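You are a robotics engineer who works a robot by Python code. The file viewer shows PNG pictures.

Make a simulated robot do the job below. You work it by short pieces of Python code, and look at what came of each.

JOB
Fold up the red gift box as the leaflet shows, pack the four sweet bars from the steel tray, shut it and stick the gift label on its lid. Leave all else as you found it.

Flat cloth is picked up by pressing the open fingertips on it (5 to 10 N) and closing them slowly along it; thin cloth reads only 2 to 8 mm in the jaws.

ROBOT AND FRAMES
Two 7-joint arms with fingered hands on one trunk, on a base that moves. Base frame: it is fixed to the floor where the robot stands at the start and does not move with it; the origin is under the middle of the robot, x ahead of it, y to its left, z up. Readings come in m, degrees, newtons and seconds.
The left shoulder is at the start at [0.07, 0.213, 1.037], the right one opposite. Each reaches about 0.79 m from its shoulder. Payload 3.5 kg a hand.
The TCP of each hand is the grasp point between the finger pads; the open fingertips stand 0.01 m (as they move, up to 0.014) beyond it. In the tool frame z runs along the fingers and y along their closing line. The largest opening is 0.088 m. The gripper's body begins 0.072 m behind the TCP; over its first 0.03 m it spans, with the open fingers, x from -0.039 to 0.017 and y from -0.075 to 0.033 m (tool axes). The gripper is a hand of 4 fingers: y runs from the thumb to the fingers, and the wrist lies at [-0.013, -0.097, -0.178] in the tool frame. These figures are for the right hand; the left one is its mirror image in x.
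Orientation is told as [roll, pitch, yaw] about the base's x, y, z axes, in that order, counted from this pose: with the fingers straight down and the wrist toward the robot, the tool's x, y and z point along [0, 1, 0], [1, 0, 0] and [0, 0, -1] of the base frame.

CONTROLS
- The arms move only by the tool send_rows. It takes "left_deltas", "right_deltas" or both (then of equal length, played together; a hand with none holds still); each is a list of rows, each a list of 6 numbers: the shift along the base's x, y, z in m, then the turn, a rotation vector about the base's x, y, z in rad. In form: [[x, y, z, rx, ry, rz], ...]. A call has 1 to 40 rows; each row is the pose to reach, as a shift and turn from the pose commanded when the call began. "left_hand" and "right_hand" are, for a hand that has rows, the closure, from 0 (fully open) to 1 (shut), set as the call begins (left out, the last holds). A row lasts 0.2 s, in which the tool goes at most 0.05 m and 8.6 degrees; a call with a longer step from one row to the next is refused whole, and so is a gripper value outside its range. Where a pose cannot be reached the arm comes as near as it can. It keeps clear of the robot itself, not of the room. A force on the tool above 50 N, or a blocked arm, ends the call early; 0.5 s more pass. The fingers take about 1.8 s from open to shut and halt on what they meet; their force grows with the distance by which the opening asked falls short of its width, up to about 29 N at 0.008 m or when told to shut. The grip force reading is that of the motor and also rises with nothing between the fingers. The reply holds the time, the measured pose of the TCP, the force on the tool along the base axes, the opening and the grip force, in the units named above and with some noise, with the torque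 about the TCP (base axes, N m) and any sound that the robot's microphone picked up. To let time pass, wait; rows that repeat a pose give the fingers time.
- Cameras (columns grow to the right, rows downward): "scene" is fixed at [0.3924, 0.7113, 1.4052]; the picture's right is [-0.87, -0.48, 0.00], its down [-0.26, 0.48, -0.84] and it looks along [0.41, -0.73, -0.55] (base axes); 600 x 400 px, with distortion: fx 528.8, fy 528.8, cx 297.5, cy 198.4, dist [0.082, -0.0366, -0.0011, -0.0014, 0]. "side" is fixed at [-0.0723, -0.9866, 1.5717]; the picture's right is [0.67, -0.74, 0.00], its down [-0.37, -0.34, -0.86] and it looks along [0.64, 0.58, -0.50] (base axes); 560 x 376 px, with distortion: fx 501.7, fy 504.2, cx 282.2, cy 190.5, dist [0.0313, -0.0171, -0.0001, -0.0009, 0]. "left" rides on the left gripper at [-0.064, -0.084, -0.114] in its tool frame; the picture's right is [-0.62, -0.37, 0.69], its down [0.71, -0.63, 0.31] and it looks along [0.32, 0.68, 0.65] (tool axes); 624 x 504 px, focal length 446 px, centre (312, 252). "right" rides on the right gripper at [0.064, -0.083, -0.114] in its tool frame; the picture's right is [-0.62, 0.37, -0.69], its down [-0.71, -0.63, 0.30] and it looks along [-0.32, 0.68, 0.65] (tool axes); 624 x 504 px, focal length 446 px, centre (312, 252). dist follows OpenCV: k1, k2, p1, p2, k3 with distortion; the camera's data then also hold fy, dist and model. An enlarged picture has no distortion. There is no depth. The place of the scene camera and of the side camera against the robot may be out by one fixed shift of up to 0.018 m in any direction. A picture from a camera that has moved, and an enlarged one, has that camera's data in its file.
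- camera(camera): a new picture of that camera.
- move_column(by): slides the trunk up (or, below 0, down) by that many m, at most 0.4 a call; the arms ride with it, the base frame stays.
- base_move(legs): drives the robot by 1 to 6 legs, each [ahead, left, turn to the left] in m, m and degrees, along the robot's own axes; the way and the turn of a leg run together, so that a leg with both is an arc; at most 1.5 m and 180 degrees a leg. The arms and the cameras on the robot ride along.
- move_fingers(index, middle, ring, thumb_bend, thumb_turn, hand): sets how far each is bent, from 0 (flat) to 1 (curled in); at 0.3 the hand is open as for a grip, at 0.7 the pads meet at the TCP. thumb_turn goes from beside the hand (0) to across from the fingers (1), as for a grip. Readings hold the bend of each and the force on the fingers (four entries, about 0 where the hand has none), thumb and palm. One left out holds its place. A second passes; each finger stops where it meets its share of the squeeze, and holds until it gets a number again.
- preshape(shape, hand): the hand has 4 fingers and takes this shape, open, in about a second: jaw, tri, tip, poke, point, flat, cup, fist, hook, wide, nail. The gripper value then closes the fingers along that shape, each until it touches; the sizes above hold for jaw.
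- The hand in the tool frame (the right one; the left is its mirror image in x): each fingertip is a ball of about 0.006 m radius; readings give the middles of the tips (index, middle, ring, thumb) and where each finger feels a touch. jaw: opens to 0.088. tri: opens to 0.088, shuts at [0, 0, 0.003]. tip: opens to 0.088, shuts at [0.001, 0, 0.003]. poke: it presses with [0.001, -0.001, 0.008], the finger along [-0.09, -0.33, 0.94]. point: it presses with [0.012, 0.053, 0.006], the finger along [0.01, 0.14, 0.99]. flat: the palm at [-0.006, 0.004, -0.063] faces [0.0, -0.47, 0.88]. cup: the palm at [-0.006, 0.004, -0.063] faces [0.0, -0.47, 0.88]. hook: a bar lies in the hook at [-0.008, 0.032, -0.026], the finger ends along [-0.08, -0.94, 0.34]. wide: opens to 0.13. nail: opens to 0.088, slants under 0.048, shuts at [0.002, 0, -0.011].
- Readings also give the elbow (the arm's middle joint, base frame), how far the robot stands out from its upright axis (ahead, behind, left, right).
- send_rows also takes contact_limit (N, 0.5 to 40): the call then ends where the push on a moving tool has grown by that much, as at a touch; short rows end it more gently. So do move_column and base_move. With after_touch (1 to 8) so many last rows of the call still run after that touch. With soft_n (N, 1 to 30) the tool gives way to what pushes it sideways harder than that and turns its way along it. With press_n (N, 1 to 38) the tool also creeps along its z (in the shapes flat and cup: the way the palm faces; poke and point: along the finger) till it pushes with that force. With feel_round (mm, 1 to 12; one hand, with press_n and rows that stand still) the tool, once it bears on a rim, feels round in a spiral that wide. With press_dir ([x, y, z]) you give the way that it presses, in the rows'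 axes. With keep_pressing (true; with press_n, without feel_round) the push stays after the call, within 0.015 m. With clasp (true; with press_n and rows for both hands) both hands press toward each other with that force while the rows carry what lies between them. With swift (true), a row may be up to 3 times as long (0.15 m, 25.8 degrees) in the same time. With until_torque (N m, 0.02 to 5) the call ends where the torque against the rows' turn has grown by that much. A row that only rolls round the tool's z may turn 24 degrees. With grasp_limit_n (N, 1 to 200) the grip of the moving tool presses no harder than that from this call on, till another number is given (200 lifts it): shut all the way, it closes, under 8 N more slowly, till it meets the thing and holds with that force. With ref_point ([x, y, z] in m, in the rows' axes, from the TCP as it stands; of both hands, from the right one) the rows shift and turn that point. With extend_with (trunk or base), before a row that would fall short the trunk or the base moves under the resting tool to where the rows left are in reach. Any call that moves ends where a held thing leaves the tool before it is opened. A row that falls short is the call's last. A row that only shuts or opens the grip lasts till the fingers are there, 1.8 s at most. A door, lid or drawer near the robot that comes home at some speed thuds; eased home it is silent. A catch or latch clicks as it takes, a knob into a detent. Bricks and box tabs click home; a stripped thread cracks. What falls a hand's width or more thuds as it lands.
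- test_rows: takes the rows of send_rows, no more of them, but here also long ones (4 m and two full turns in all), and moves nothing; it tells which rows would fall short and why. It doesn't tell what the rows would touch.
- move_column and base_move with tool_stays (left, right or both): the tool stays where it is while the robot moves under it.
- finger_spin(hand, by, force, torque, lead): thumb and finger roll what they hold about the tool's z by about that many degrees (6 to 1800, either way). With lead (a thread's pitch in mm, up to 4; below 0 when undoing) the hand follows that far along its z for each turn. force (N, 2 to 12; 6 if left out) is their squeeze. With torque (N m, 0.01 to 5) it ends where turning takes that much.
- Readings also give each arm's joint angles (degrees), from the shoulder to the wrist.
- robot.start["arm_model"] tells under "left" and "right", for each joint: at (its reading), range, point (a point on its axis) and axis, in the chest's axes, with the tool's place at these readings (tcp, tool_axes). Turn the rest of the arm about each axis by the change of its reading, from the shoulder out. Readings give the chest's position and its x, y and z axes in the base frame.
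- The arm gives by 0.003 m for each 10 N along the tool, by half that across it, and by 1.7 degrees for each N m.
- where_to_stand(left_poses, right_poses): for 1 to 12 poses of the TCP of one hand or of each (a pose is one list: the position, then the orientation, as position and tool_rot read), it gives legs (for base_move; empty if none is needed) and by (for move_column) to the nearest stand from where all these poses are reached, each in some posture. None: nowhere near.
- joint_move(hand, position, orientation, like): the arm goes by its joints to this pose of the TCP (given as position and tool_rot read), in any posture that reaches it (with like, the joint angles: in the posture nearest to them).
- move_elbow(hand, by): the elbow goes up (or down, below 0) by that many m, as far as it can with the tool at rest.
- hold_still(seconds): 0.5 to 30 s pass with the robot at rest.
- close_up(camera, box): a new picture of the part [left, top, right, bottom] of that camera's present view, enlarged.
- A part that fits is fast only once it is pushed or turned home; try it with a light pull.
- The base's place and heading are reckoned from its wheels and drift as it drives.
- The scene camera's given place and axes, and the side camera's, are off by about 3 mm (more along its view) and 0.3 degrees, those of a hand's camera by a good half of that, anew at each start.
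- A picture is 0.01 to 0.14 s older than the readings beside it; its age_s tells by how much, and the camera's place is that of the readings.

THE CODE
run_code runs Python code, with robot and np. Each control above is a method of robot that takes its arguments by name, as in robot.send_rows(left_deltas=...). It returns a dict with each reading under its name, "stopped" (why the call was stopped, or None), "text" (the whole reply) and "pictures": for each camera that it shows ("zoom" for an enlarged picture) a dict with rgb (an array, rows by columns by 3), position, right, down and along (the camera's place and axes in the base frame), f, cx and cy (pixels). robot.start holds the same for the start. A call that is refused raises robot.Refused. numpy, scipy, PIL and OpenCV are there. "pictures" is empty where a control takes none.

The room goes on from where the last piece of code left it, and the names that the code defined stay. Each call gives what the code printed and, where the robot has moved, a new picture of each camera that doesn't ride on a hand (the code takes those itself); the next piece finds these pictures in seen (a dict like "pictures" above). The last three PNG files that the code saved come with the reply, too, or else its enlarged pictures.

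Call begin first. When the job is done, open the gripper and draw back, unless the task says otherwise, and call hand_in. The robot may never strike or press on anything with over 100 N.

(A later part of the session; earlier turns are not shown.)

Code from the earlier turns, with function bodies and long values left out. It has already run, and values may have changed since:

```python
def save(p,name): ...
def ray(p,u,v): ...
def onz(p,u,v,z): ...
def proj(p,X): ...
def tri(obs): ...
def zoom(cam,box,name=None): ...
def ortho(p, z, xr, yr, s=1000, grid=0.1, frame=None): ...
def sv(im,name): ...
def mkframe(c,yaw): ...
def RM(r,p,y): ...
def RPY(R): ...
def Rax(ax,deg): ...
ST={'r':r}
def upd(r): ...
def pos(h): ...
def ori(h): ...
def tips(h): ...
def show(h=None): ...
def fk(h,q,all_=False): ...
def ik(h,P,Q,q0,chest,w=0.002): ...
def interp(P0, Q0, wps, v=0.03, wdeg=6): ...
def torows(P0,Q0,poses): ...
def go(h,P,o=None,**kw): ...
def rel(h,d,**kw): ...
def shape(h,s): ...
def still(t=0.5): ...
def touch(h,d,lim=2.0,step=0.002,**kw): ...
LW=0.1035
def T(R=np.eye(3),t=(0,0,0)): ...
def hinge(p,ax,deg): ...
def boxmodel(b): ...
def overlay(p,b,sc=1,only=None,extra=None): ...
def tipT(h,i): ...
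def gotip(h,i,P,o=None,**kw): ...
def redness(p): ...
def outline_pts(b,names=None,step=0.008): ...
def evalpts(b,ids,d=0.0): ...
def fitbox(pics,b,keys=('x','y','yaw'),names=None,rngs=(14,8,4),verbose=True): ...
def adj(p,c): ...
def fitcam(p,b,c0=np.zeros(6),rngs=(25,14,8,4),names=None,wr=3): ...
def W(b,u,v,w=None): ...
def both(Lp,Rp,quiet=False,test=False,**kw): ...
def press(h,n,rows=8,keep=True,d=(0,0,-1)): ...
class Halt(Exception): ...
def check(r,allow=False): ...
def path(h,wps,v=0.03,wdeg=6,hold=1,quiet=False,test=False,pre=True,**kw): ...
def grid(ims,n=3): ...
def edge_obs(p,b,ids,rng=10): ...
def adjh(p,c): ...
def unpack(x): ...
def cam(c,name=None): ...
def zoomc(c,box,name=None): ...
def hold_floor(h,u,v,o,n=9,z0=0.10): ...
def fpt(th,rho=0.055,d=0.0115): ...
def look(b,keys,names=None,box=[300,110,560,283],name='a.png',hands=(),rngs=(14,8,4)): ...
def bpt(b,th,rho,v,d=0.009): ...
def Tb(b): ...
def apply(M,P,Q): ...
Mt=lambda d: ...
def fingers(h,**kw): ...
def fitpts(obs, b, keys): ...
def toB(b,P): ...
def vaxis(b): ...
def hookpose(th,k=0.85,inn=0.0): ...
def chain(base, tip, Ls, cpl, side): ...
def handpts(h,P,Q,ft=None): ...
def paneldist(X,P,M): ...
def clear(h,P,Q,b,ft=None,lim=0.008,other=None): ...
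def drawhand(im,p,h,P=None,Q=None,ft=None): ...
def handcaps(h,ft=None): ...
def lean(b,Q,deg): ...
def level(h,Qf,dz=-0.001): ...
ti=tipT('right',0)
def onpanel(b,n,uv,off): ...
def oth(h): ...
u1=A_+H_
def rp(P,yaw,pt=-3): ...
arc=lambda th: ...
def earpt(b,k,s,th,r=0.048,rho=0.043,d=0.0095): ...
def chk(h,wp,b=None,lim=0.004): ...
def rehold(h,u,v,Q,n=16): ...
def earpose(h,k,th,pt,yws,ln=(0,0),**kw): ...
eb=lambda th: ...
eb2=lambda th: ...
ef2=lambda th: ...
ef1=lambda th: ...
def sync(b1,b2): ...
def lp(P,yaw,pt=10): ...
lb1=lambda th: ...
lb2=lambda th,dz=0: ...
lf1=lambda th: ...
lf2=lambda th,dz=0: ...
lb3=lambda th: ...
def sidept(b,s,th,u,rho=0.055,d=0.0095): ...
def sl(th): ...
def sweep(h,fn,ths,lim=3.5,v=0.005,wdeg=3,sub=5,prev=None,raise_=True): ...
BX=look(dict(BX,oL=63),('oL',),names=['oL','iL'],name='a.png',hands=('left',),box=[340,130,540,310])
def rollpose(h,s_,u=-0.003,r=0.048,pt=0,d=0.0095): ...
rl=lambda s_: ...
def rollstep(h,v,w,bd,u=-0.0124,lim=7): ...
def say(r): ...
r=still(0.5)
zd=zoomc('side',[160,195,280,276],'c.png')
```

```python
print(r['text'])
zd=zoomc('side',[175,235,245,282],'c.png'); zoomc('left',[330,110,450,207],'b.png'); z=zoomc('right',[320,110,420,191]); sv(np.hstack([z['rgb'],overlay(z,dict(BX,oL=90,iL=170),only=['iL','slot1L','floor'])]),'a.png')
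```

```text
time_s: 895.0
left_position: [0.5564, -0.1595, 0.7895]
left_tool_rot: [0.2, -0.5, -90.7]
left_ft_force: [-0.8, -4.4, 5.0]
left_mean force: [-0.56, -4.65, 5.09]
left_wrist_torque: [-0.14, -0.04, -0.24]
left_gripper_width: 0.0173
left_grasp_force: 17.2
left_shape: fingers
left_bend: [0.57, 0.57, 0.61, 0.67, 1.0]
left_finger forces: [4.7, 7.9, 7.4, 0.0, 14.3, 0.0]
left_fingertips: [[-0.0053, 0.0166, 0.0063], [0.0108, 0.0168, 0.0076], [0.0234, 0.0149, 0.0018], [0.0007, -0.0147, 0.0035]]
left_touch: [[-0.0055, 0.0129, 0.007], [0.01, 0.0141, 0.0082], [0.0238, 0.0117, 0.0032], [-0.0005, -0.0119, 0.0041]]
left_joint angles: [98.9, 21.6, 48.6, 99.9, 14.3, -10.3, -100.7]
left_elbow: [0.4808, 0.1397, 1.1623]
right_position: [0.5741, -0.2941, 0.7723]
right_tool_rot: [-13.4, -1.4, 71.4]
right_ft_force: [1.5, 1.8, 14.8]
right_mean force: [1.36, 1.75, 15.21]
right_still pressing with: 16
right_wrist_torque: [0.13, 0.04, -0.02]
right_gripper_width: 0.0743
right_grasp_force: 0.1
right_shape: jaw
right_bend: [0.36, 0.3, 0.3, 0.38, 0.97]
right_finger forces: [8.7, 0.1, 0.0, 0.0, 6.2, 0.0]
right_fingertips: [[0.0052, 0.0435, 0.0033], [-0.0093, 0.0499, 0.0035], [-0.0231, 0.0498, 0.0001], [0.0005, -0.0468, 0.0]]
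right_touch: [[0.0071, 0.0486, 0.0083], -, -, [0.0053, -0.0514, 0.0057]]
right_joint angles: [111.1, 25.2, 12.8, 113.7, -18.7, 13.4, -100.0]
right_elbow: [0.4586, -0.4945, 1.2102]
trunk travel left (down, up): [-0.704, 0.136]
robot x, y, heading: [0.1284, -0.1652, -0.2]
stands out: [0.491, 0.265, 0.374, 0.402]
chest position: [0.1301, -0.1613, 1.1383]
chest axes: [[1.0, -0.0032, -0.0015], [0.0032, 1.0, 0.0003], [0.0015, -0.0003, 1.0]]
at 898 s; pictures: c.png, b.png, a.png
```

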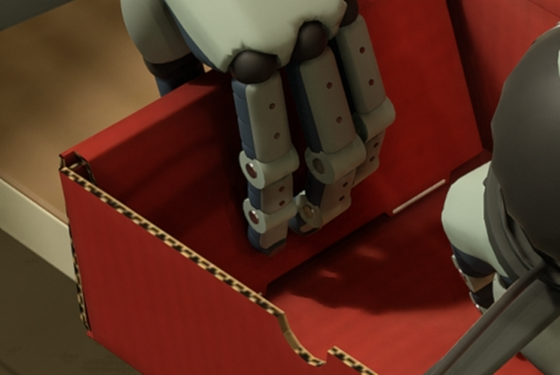

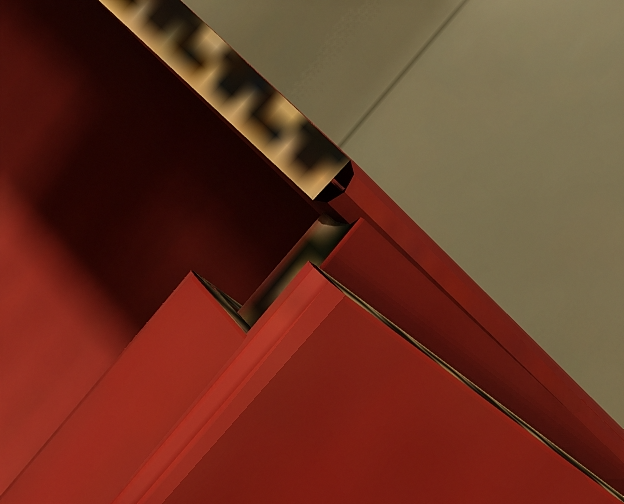

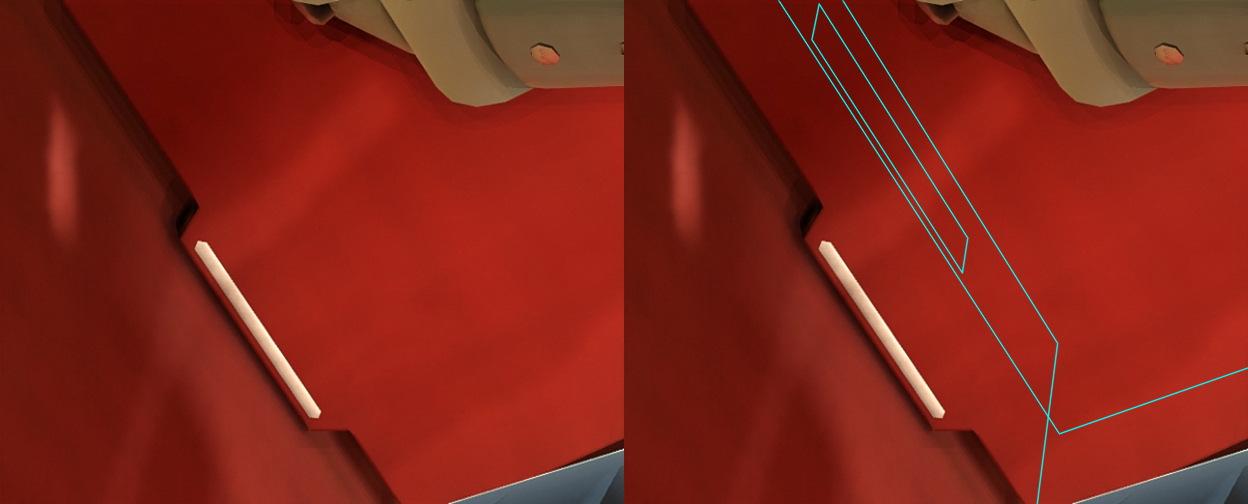

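```python
def rep(h,r): print([np.round(toB(BX,x)[1:],4).tolist() for x in tips(h)],r[h+'_finger forces'],r[h+'_ft_force'],say(r))
def relrows(h,d=(0,0,0),rv=(0,0,0),n=5,hold=2,**kw):
    d=np.array(d,float);rv=np.radians(np.array(rv,float))
    rows=[np.r_[d*(i+1)/n,rv*(i+1)/n].tolist() for i in range(n)]; rows+=rows[-1:]*hold
    return upd(robot.send_rows(**{h+'_deltas':rows},**kw))
r=relrows('left',(0,0,0.002),(-4,0,0),ref_point=(tips('left')[3]-pos('left')).tolist(),grasp_limit_n=200); rep('left',r)
r=fingers('left',index=0.8,middle=0.8,ring=0.8,thumb_bend=0.76); rep('left',r)
r=still(0.5); rep('left',r)
z=zoomc('right',[320,110,420,191]); sv(z['rgb'],'a.png')
```

```text
[[0.0926, 0.0232], [0.0931, 0.0229], [0.0943, 0.0276], [0.1223, 0.0236]] [3.4, 6.0, 5.9, 0.0, 11.8, 0.0] [1.6, -3.1, -0.2] []
[[0.0958, 0.024], [0.0948, 0.0235], [0.098, 0.0272], [0.1223, 0.023]] [4.7, 4.1, 7.8, 0.1, 14.4, 0.0] [1.1, -2.6, -0.8] []
[[0.0952, 0.0266], [0.0942, 0.0261], [0.0974, 0.0298], [0.1217, 0.0256]] [4.6, 4.1, 7.5, 0.0, 14.2, 0.0] [1.5, -3.0, 0.4] []
at 903 s; pictures: scene, side, a.png
```

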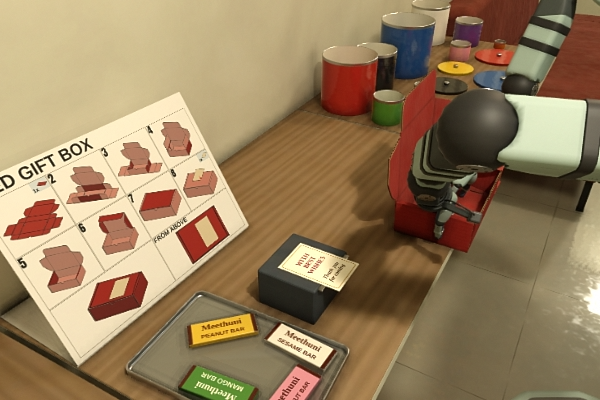

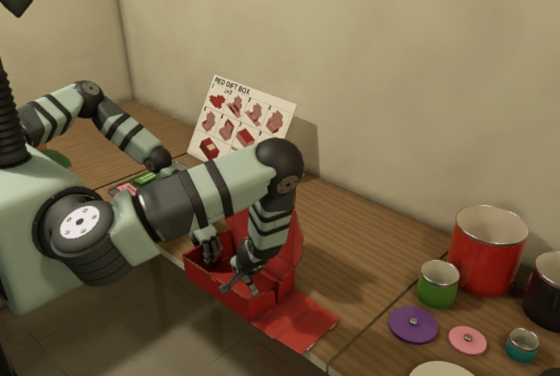

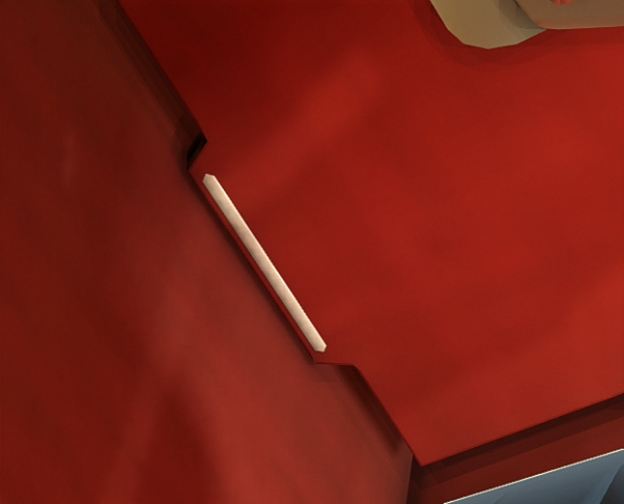

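```python
r=relrows('left',(0,0.001,0.0005),(-4,0,0),ref_point=(tips('left')[3]-pos('left')).tolist()); rep('left',r)
r=fingers('left',index=0.85,middle=0.85,ring=0.85,thumb_bend=0.78); rep('left',r)
r=still(0.5); rep('left',r)
z=zoomc('right',[320,110,420,191]); sv(z['rgb'],'a.png')
```

```text
[[0.1, 0.0267], [0.0995, 0.0274], [0.0995, 0.0302], [0.1216, 0.0249]] [2.7, 2.6, 5.4, 0.0, 11.1, 0.0] [0.6, -0.6, -1.4] []
[[0.1036, 0.028], [0.1038, 0.03], [0.1049, 0.0327], [0.1212, 0.0263]] [3.4, 5.5, 7.3, 0.1, 14.0, 0.0] [0.1, -2.5, -3.2] []
[[0.1037, 0.0278], [0.1039, 0.0298], [0.105, 0.0325], [0.1213, 0.0261]] [3.4, 5.5, 7.5, 0.1, 14.0, 0.0] [0.6, -3.0, -2.0] []
at 909 s; pictures: scene, side, a.png
```

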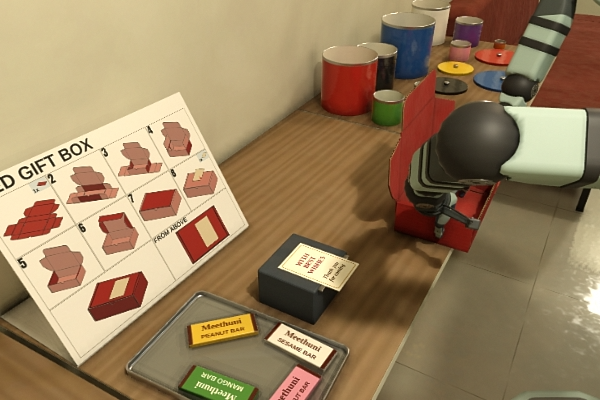

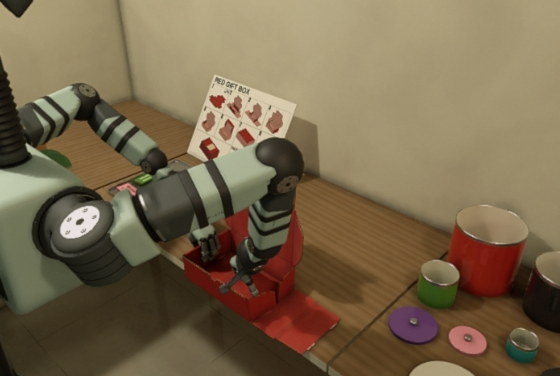

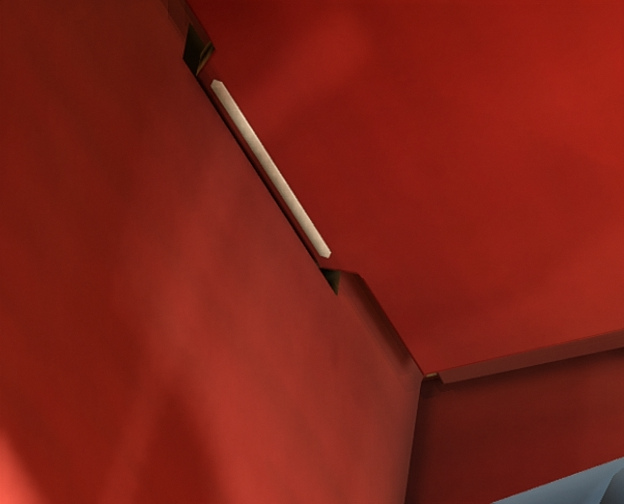

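```python
r=relrows('left',(0,-0.001,-0.001),(5,0,0),ref_point=(tips('left')[3]-pos('left')).tolist()); rep('left',r)
z1=zoomc('right',[320,110,420,191])
r=relrows('left',(0,0,-0.002),(4,0,0),ref_point=(tips('left')[3]-pos('left')).tolist()); rep('left',r)
z=zoomc('right',[320,110,420,191]); sv(np.hstack([z1['rgb'],z['rgb']]),'a.png')
```

```text
[[0.1024, 0.028], [0.1039, 0.0285], [0.1037, 0.0311], [0.1207, 0.0267]] [3.3, 5.4, 7.1, 0.0, 14.6, 0.1] [-1.4, -1.0, 0.1] []
[[0.1026, 0.0257], [0.1032, 0.0266], [0.1037, 0.03], [0.1203, 0.0263]] [3.9, 6.1, 7.5, 0.1, 15.0, 0.0] [-2.3, -2.5, 2.5] []
at 915 s; pictures: scene, side, a.png
```

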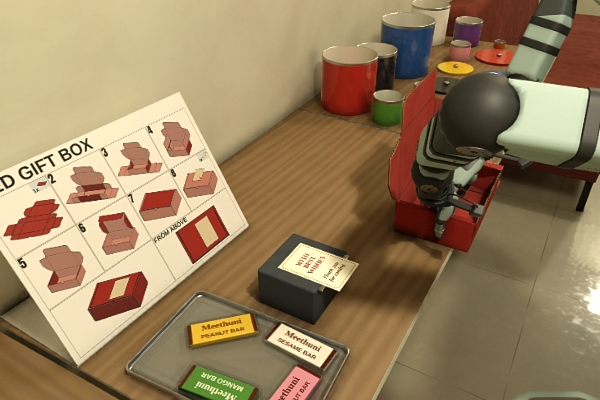

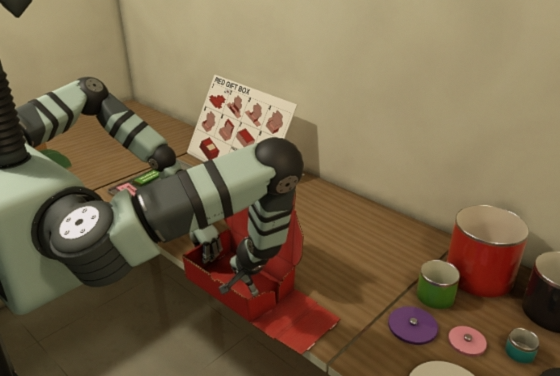

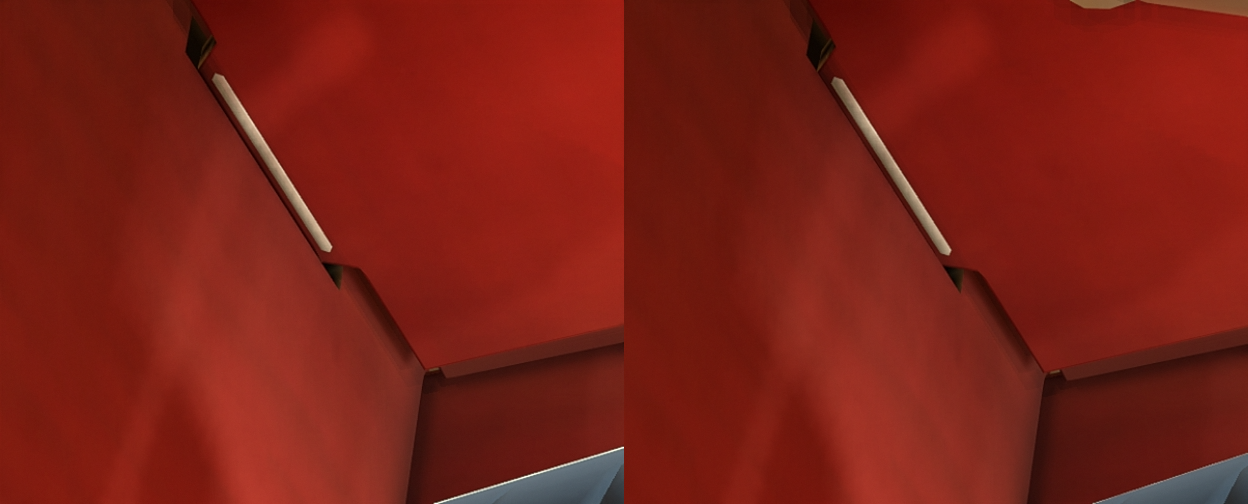

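```python
LOG=[]
def upd(r):
    if 'left_position' in r: ST['r']=r
    for l in r['text'].split('\n'):
        if any(w in l.lower() for w in('sound','click','thud','crack','heard')): print('>>>',l)
    return r
r=relrows('left',(0,0,-0.004),(4,0,0),ref_point=(tips('left')[3]-pos('left')).tolist(),contact_limit=10); rep('left',r)
z1=zoomc('right',[320,110,420,191]); print([k for k in r.keys() if not k.startswith(('left_','right_'))])
sv(z1['rgb'],'a.png'); zoomc('side',[175,235,245,282],'c.png'); zoomc('left',[330,110,450,207],'b.png');
```

```text
[[0.1022, 0.0231], [0.1035, 0.0261], [0.1043, 0.0286], [0.1197, 0.0249]] [3.7, 6.0, 7.4, 0.1, 16.5, 0.0] [-1.4, 0.6, 10.4] []
['stopped', 'text', 'time_s', "left joints allow a turn about the tool's z of", 'trunk travel left (down, up)', 'robot x, y, heading', 'stands out', 'chest position', 'chest axes', 'pictures']
at 919 s; pictures: scene, side, a.png, c.png, b.png
```

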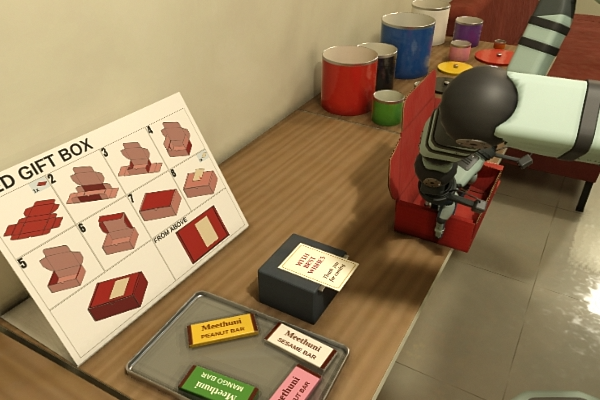

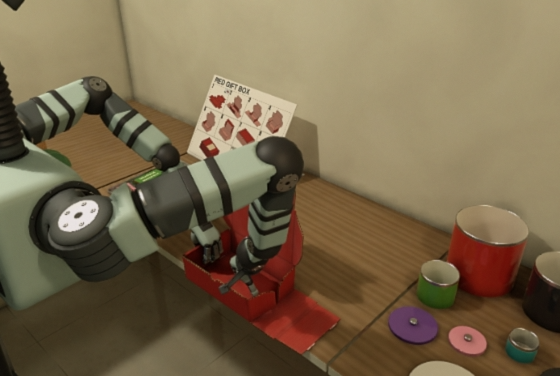

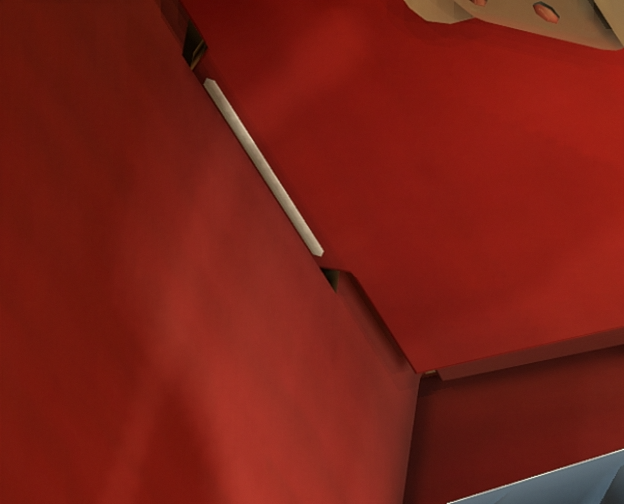

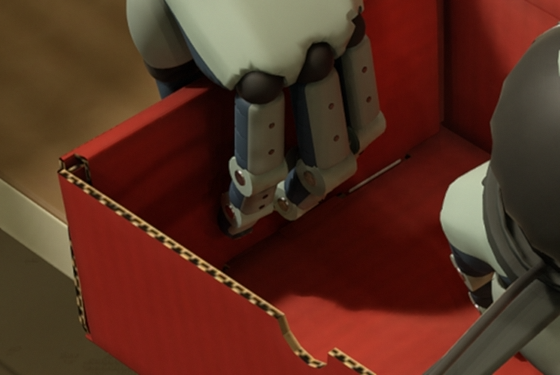

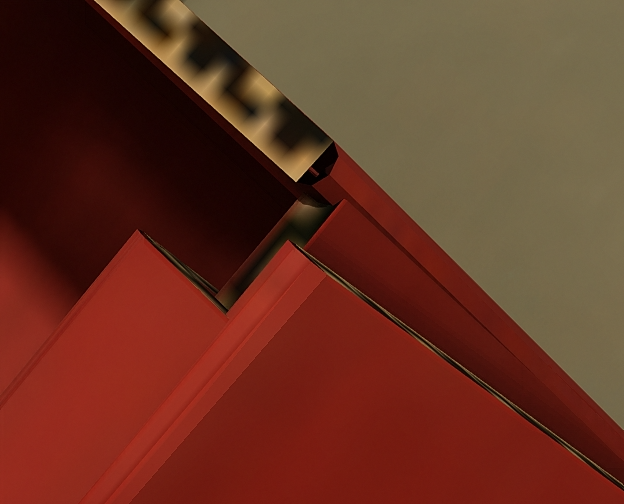

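```python
r=fingers('left',index=0.58,middle=0.58,ring=0.58); rep('left',r)
z1=zoomc('right',[320,110,420,191])
r=fingers('left',index=0.5,middle=0.5,ring=0.5,thumb_bend=0.55); rep('left',r)
z=zoomc('right',[320,110,420,191]); sv(np.hstack([z1['rgb'],z['rgb']]),'a.png'); zoomc('side',[175,235,245,282],'c.png');
```

```text
>>> heard: click, click
[[0.0906, 0.0184], [0.0905, 0.0178], [0.0902, 0.0218], [0.1234, 0.0206]] [0.1, 0.1, 0.0, 0.0, 0.6, 0.0] [0.3, 0.3, 0.1] ['heard: click, click']
[[0.0821, 0.0156], [0.0828, 0.0177], [0.0818, 0.0202], [0.1345, 0.0236]] [0.1, 0.1, 0.0, 0.0, 0.0, 0.1] [0.0, -0.2, -0.7] []
at 925 s; pictures: scene, side, a.png, c.png
```

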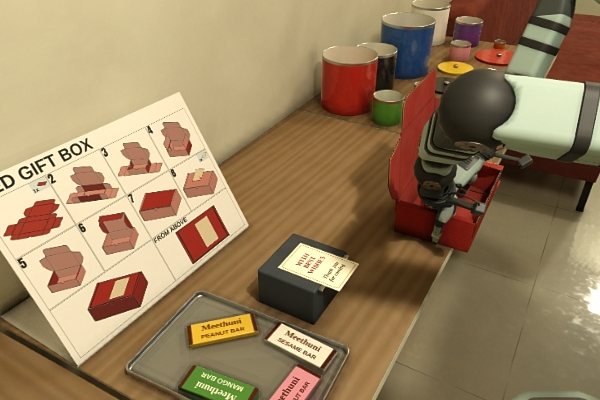

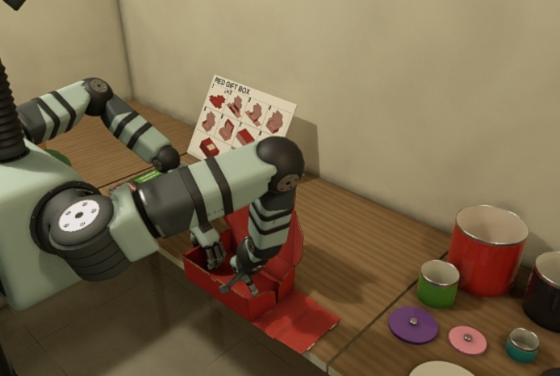

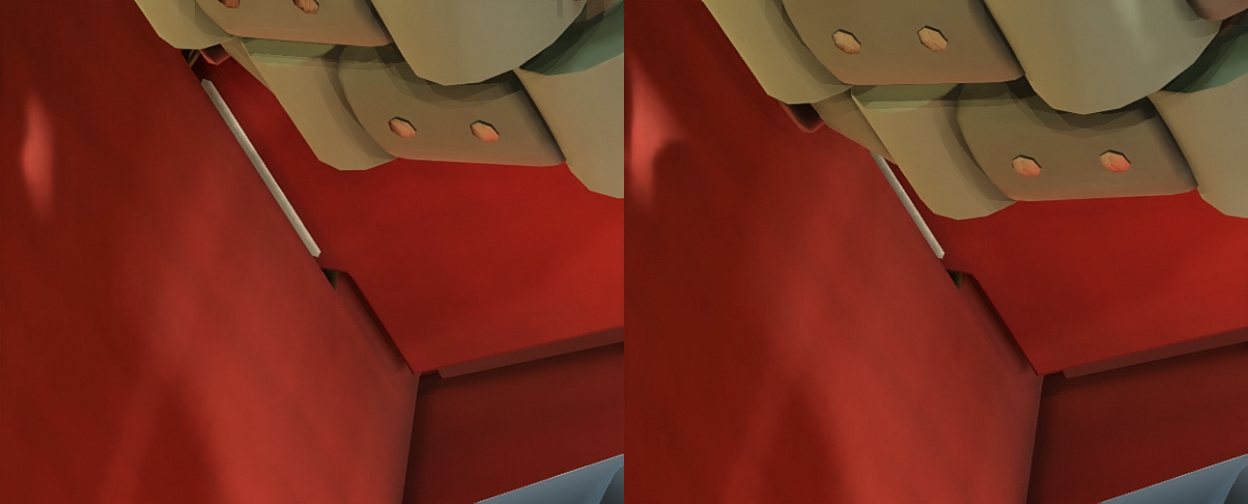

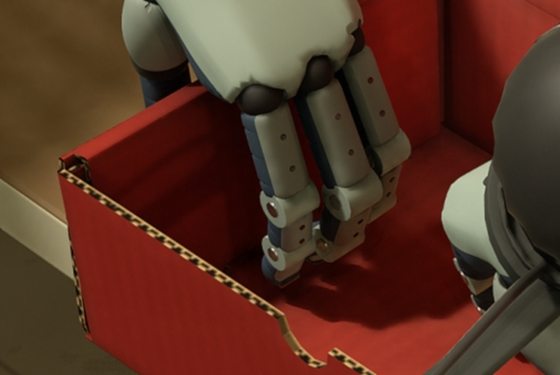

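```python
import inspect
BX.update(oL=90,iL=180,efL=90,ebL=90,f=87,b=85,iR=0,dL=0)
r=fingers('left',index=0.4,middle=0.4,ring=0.4,thumb_bend=0.45)
print(r['left_finger forces'])
rel('left',(0,0,0.085),v=0.008,contact_limit=4)
rel('left',(0.0,0.08,0.03),v=0.02,contact_limit=4)
z=zoomc('scene',[300,110,560,283]); sv(overlay(z,BX),'a.png')
z2=zoomc('side',[130,90,390,265]); sv(overlay(z2,BX),'b.png')
```

```text
[0.0, 0.1, 0.1, 0.0, 0.1, 0.0]
left p [0.5556, -0.1572, 0.867] rot [0.1, 5.1, -90.4] F [-0.4, 0.2, -0.1] w 0.0583 ff [0.1, 0.0, 0.0, 0.0, 0.0, 0.0] q [110, 21, 52, 105, 24, -14, -92]
left joints allow a turn about the tool's z of: [90.0, -120.0]
left p [0.5554, -0.0765, 0.8971] rot [0.1, 5.1, -90.5] F [-0.2, 0.1, -0.1] w 0.0583 ff [0.0, 0.1, 0.1, 0.0, 0.1, 0.0] q [118, 35, 48, 111, 26, -20, -99]
left joints allow a turn about the tool's z of: [100.0, -180.0]
at 936 s; pictures: scene, side, a.png, b.png
```

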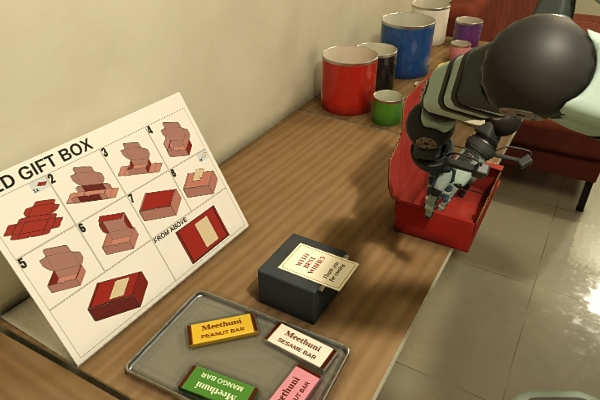

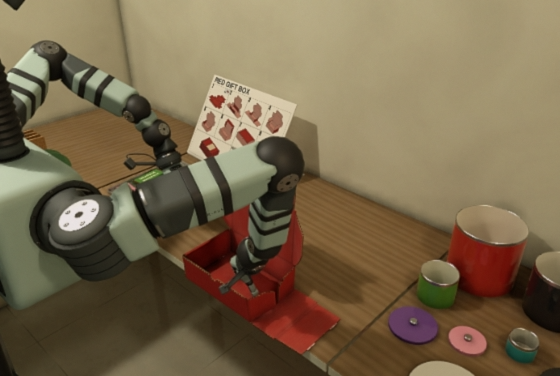

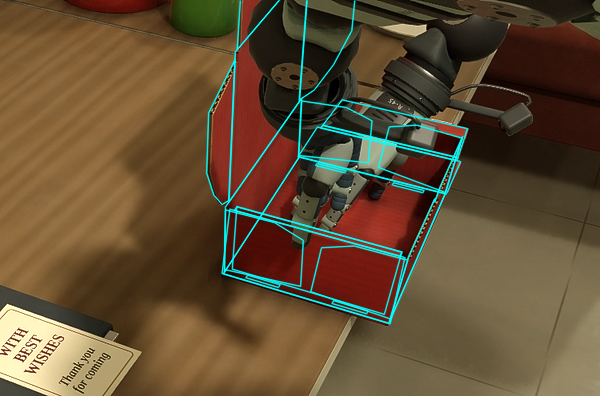

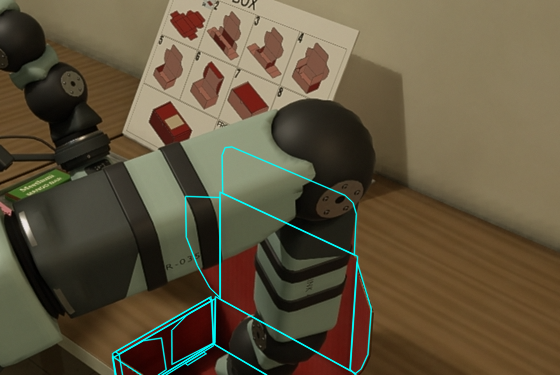

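```python
rel('right',(0,0,0.02),v=0.005)
print(toB(BX,pos('right')))
P=W(BX,-0.015,-0.027,0.13)
print(clear('right',P,ori('right'),BX))
go('right',P,None,v=0.015,contact_limit=4)
```

```text
right p [0.5716, -0.2983, 0.7848] rot [-13.3, -0.7, 71.5] F [-0.5, -0.4, 0.1] w 0.0873 ff [0.0, 0.0, 0.1, 0.0, 0.0, 0.0] q [112, 25, 12, 115, -18, 14, -100]
right joints allow a turn about the tool's z of: [60.0, -110.0]
[ 0.0025 -0.0314  0.0248]

right p [0.5531, -0.2921, 0.8892] rot [-13.3, -0.7, 71.5] F [0.0, 0.1, 0.7] w 0.0872 ff [0.0, 0.0, 0.0, 0.0, 0.1, 0.0] q [135, 26, 10, 129, -12, 9, -91]
right joints allow a turn about the tool's z of: [40.0, -110.0]
at 944 s; pictures: scene, side
```

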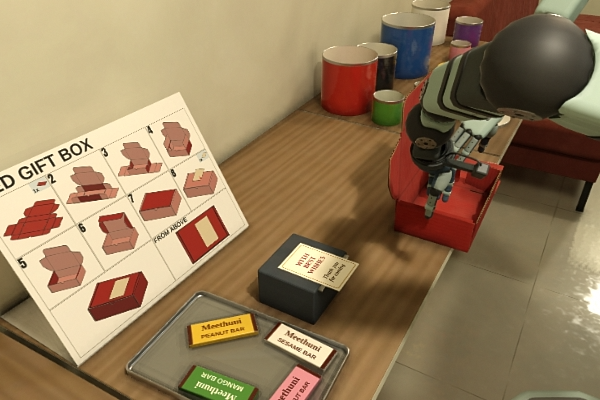

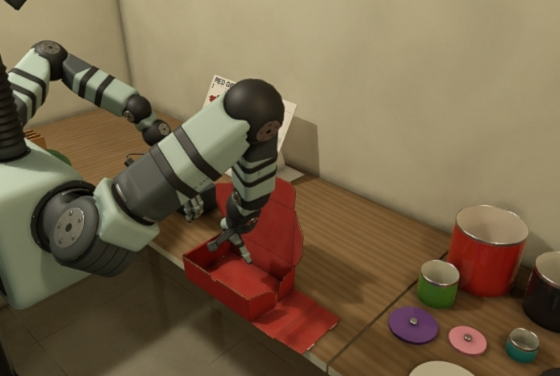

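```python
rel('right',(-0.015,0,0.0),v=0.02)
rel('left',(-0.015,0,0.0),v=0.02)
for dy in np.linspace(0,-0.204,8):
    print(round(dy,3),'R',clear('right',pos('right')+[0,dy,0],ori('right'),BX,lim=0.02),'| L',clear('left',pos('left')+[0,dy,0],ori('left'),BX,lim=0.02))
```

```text
right p [0.5391, -0.2924, 0.8889] rot [-13.3, -0.7, 71.5] F [0.1, -0.3, 1.4] w 0.0872 ff [0.1, 0.0, 0.0, 0.1, 0.0, 0.1] q [136, 26, 9, 132, -12, 11, -92]
right joints allow a turn about the tool's z of: [40.0, -110.0]
left p [0.5412, -0.0771, 0.897] rot [0.1, 5.1, -90.4] F [0.4, -0.7, 0.4] w 0.0583 ff [0.0, 0.1, 0.0, 0.0, 0.0, 0.0] q [118, 36, 48, 115, 27, -18, -98]
left joints allow a turn about the tool's z of: [100.0, -180.0]
0.0 R  | L 
-0.029 R  | L 
-0.058 R  | L 
-0.087 R  | L 
-0.117 R  | L 
-0.146 R  | L 
-0.175 R  | L 
-0.204 R  | L
at 946 s; pictures: scene, side
```

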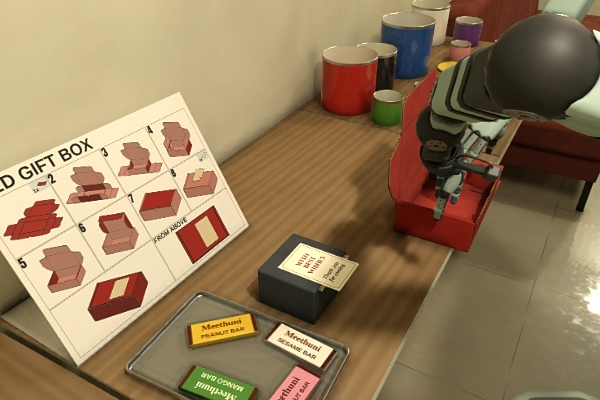

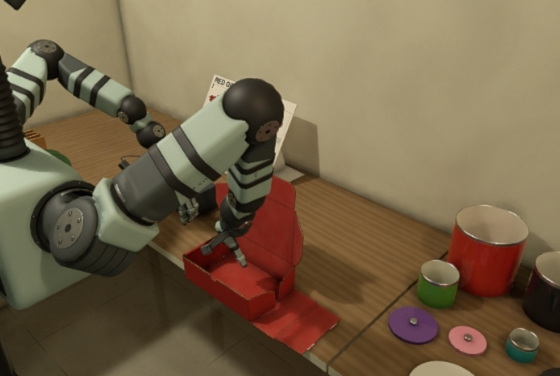

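```python
r=upd(robot.base_move(legs=[[0,-0.204,0]])); print(r['stopped'],r['robot x, y, heading']); show()
pl=cam('left'); pr=cam('right')
z=zoomc('scene',[300,110,560,283]); sv(overlay(z,BX),'a.png')
sv(np.hstack([overlay(pl,BX),overlay(pr,BX)]),'b.png')
```

```text
None [0.1265, -0.3624, -0.5]
left p [0.5437, -0.2797, 0.8964] rot [0.0, 5.2, -90.5] F [-0.1, -0.7, 0.2] w 0.0583 ff [0.0, 0.0, 0.0, 0.1, 0.1, 0.0] q [118, 36, 48, 115, 27, -18, -98]
right p [0.5405, -0.4963, 0.8897] rot [-13.3, -0.8, 71.4] F [0.7, 0.0, -0.4] w 0.0872 ff [0.0, 0.0, 0.0, 0.0, 0.0, 0.0] q [136, 26, 9, 132, -12, 11, -92]
at 948 s; pictures: scene, side, a.png, b.png
```

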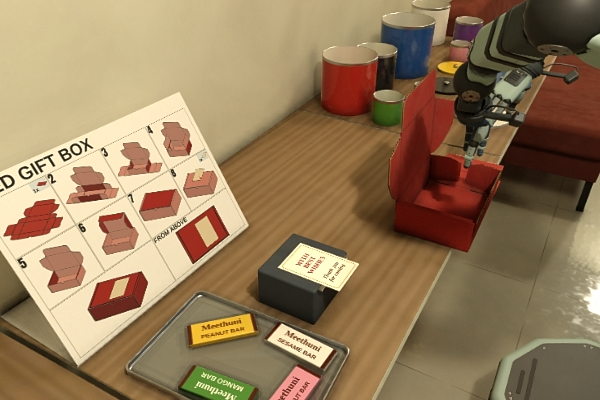

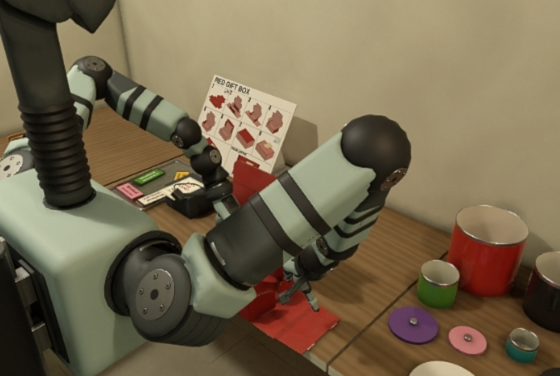

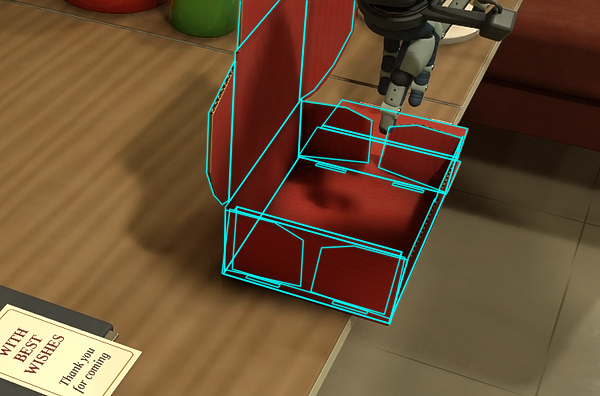

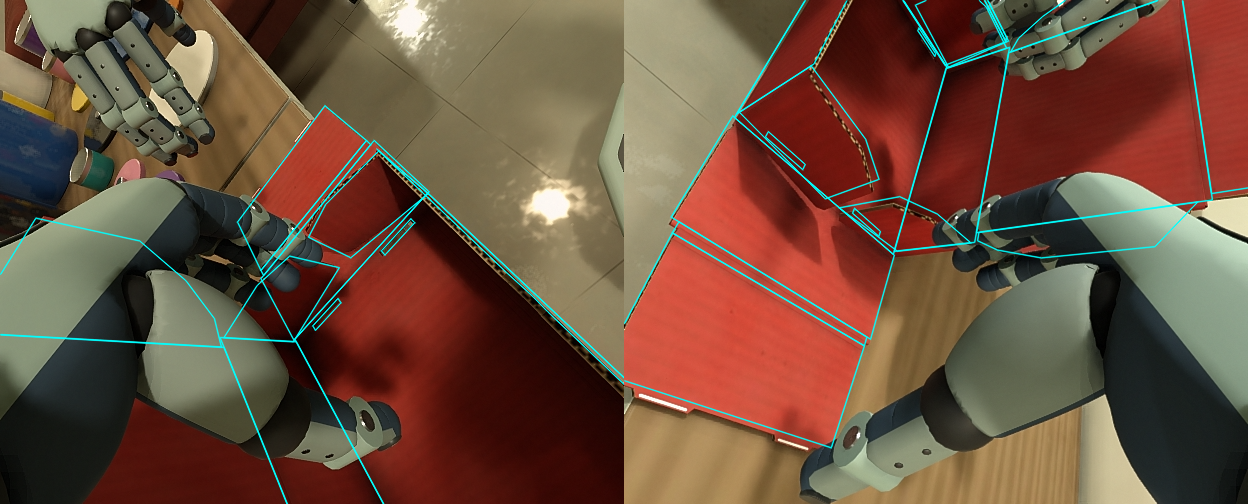

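```python
bh=fitbox([pr,pl],BX,('x','y','yaw'),['floor','oR','iR','sR'],(10,6,3))
bs=fitbox([z],BX,('x','y','yaw'),['floor','oL','oR','iR'],(10,6,3))
za=zoomc('right',[0,0,400,323]); sv(overlay(za,bh),'a.png'); 
zb=zoomc('left',[200,90,500,332]); sv(overlay(zb,bh),'b.png')
sv(np.hstack([za['rgb'],zb['rgb']]),'c.png')
```

```text
fit {'x': 0.5712, 'y': -0.2693, 'yaw': -0.4015} n [42, 21] med 0.46
fit {'x': 0.5686, 'y': -0.2639, 'yaw': -0.3835} n [47] med 0.35
at 948 s; pictures: a.png, b.png, c.png
```

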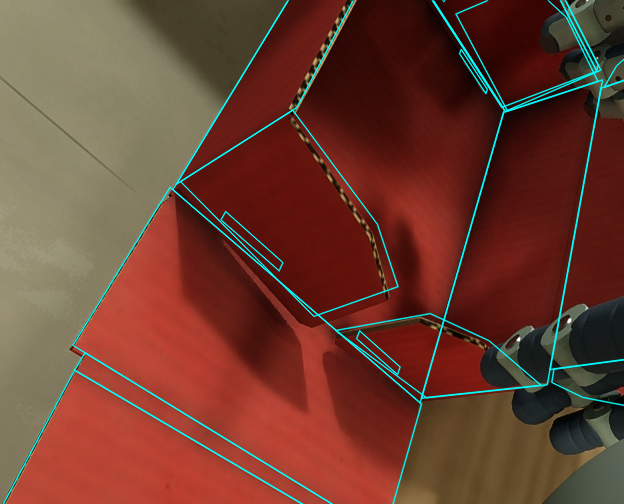

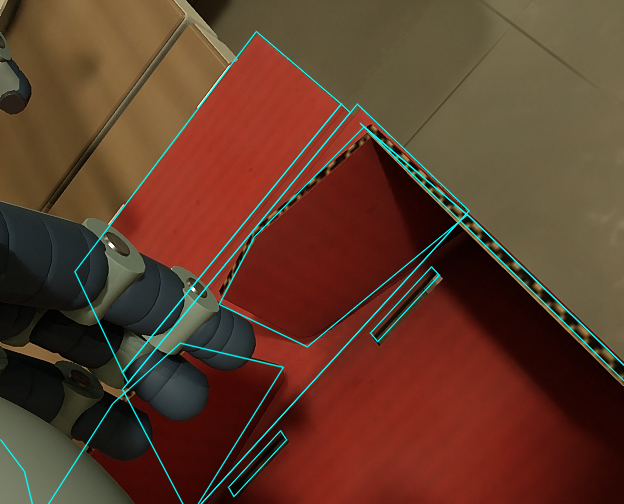

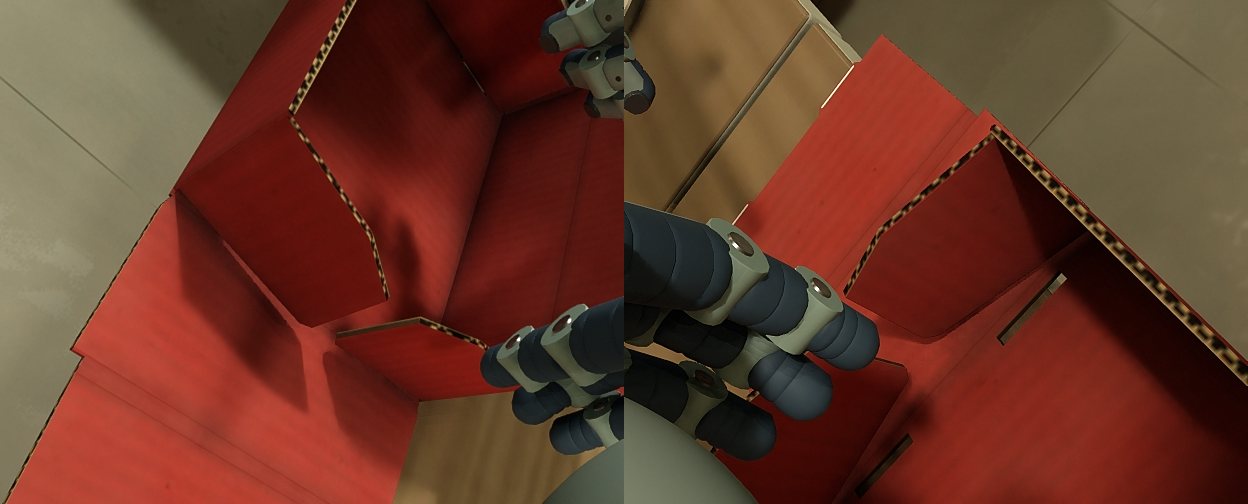

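```python
sync(bh,bs); BX=dict(bh,efR=78,ebR=80,f=88)
shape('left','jaw'); upd(robot.send_rows(left_deltas=[[0]*6],left_hand=0))
QL=level('left',lambda p:lean(BX,RM(0,p,-72+BX['yaw']),14)); print(RPY(QL))
wp=[(W(BX,-0.02,0.025,0.125),QL),(W(BX,0.0,0.028,0.05),QL),(W(BX,0.004,0.028,0.024),QL)]
chk('left',wp,lim=0.008)
path('left',wp,test=True)
```

```text
[ 13.3027  -0.6535 -72.042 ]
every row is in reach
at 950 s; pictures: scene, side
```

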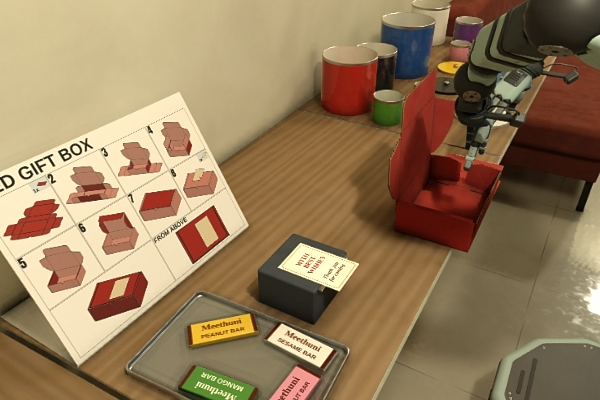

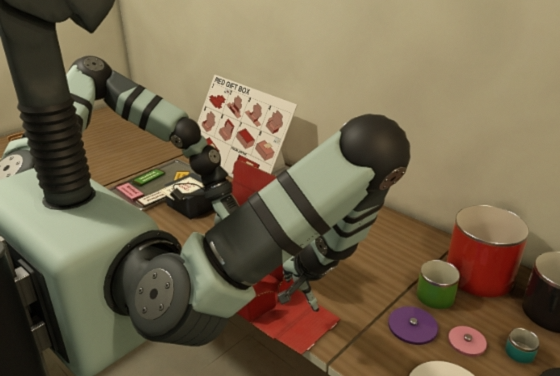

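```python
r=path('left',wp,v=0.012,wdeg=4,contact_limit=3)
if not r['stopped']:
    touch('left',(0,0,-0.018),2.5,step=0.001); press('left',16)
    print(toB(BX,tips('left')[0]),toB(BX,tips('left')[3]))
```

```text
left p [0.5743, -0.2403, 0.7829] rot [13.3, -0.5, -72.0] F [0.0, 0.3, -0.4] w 0.0817 ff [0.0, 0.1, 0.1, 0.0, 0.0, 0.1] q [100, 43, 41, 114, 8, 13, -110]
left joints allow a turn about the tool's z of: [120.0, -60.0]
left p [0.5759, -0.2436, 0.7696] rot [13.3, -1.3, -72.2] F [-2.7, 1.7, 15.2] w 0.0792 ff [9.7, 0.0, 0.1, 0.0, 5.2, 0.0] q [97, 42, 40, 112, 5, 13, -111]
left joints allow a turn about the tool's z of: [120.0, -130.0]
[ 0.0152 -0.0213  0.0079] [-0.012   0.0753  0.0083]
at 964 s; pictures: scene, side
```

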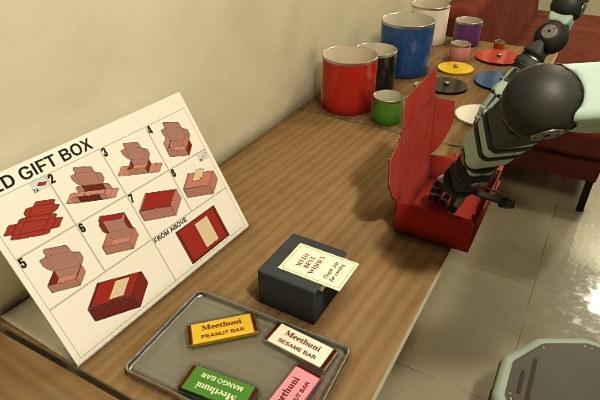

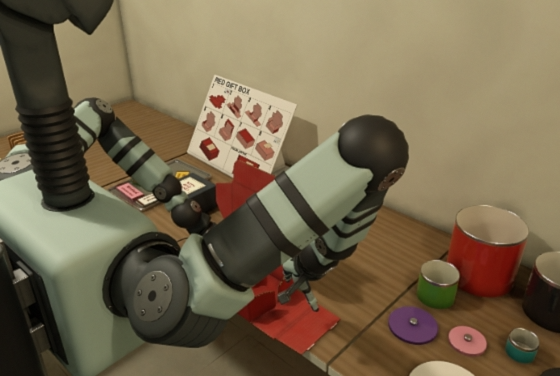

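```python
fingers('right',index=0,middle=1,ring=1,thumb_bend=1,thumb_turn=1); print(tipT('right',0))
def dpose(th,pt=20,yw=25,d=0.0085):
    bb=dict(BX,dR=th); P=onpanel(bb,'dR',(u1+0.068,-LW-0.05),d); Q=RM(0,pt,yw); return P-Q@ti,Q
for pt in (0,10,20):
  for th in (50,35,15,0,-12):
    P,Q=dpose(th,pt); print(pt,th,np.round(P,3),clear('right',P,Q,dict(BX,dR=min(th,35)),lim=0.012,other=oth('left')))
P,Q=dpose(45); P=P+[-0.012,-0.01,0]
wp=[(P+[-0.01,-0.02,0.0],Q),(P,Q)]
chk('right',wp,lim=0.008); path('right',wp,test=True)
```

```text
[ 0.009   0.0782 -0.0162]
0 50 [ 0.541 -0.442  0.882] 
0 35 [ 0.549 -0.453  0.881] indextip-dR:3 index-dR:8
0 15 [ 0.564 -0.463  0.88 ] indextip-dR:4 index-dR:12
0 0 [ 0.576 -0.467  0.879] indextip-dR:4
0 -12 [ 0.587 -0.467  0.879] indextip-dR:5
10 50 [ 0.539 -0.443  0.896] 
10 35 [ 0.547 -0.454  0.896] indextip-dR:3 index-dR:8
10 15 [ 0.562 -0.464  0.895] indextip-dR:4 index-dR:11
10 0 [ 0.574 -0.468  0.894] indextip-dR:5
10 -12 [ 0.585 -0.468  0.893] indextip-dR:6
20 50 [ 0.54  -0.443  0.911] 
20 35 [ 0.548 -0.453  0.91 ] indextip-dR:4 index-dR:7
20 15 [ 0.562 -0.464  0.909] indextip-dR:5 index-dR:10
20 0 [ 0.575 -0.468  0.908] indextip-dR:6
20 -12 [ 0.585 -0.468  0.908] indextip-dR:6
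every row is in reach
at 969 s; pictures: scene, side
```

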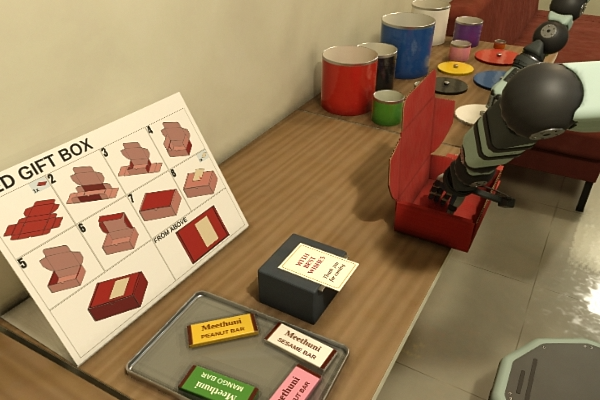

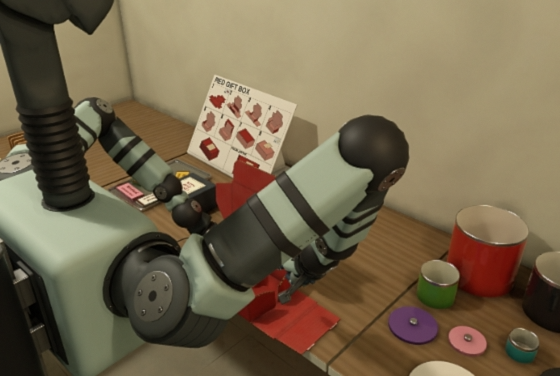

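```python
r=path('right',wp,v=0.02,wdeg=5,contact_limit=3); print(tipT('right',0))
pr=cam('right'); z=zoomc('scene',[300,50,560,223]); sv(overlay(z,BX),'a.png'); sv(overlay(pr,BX),'b.png')
```

```text
right p [0.5284, -0.456, 0.9112] rot [-0.1, 20.1, 25.2] F [0.1, 0.0, -0.5] w 0.0366 ff [0.0, 0.0, 0.1, 0.1, 0.0, 0.1] q [143, 2, 24, 124, 13, -4, -12]
right joints allow a turn about the tool's z of: [40.0, -210.0]
[ 0.0099  0.0813 -0.0215]
at 975 s; pictures: scene, side, a.png, b.png
```

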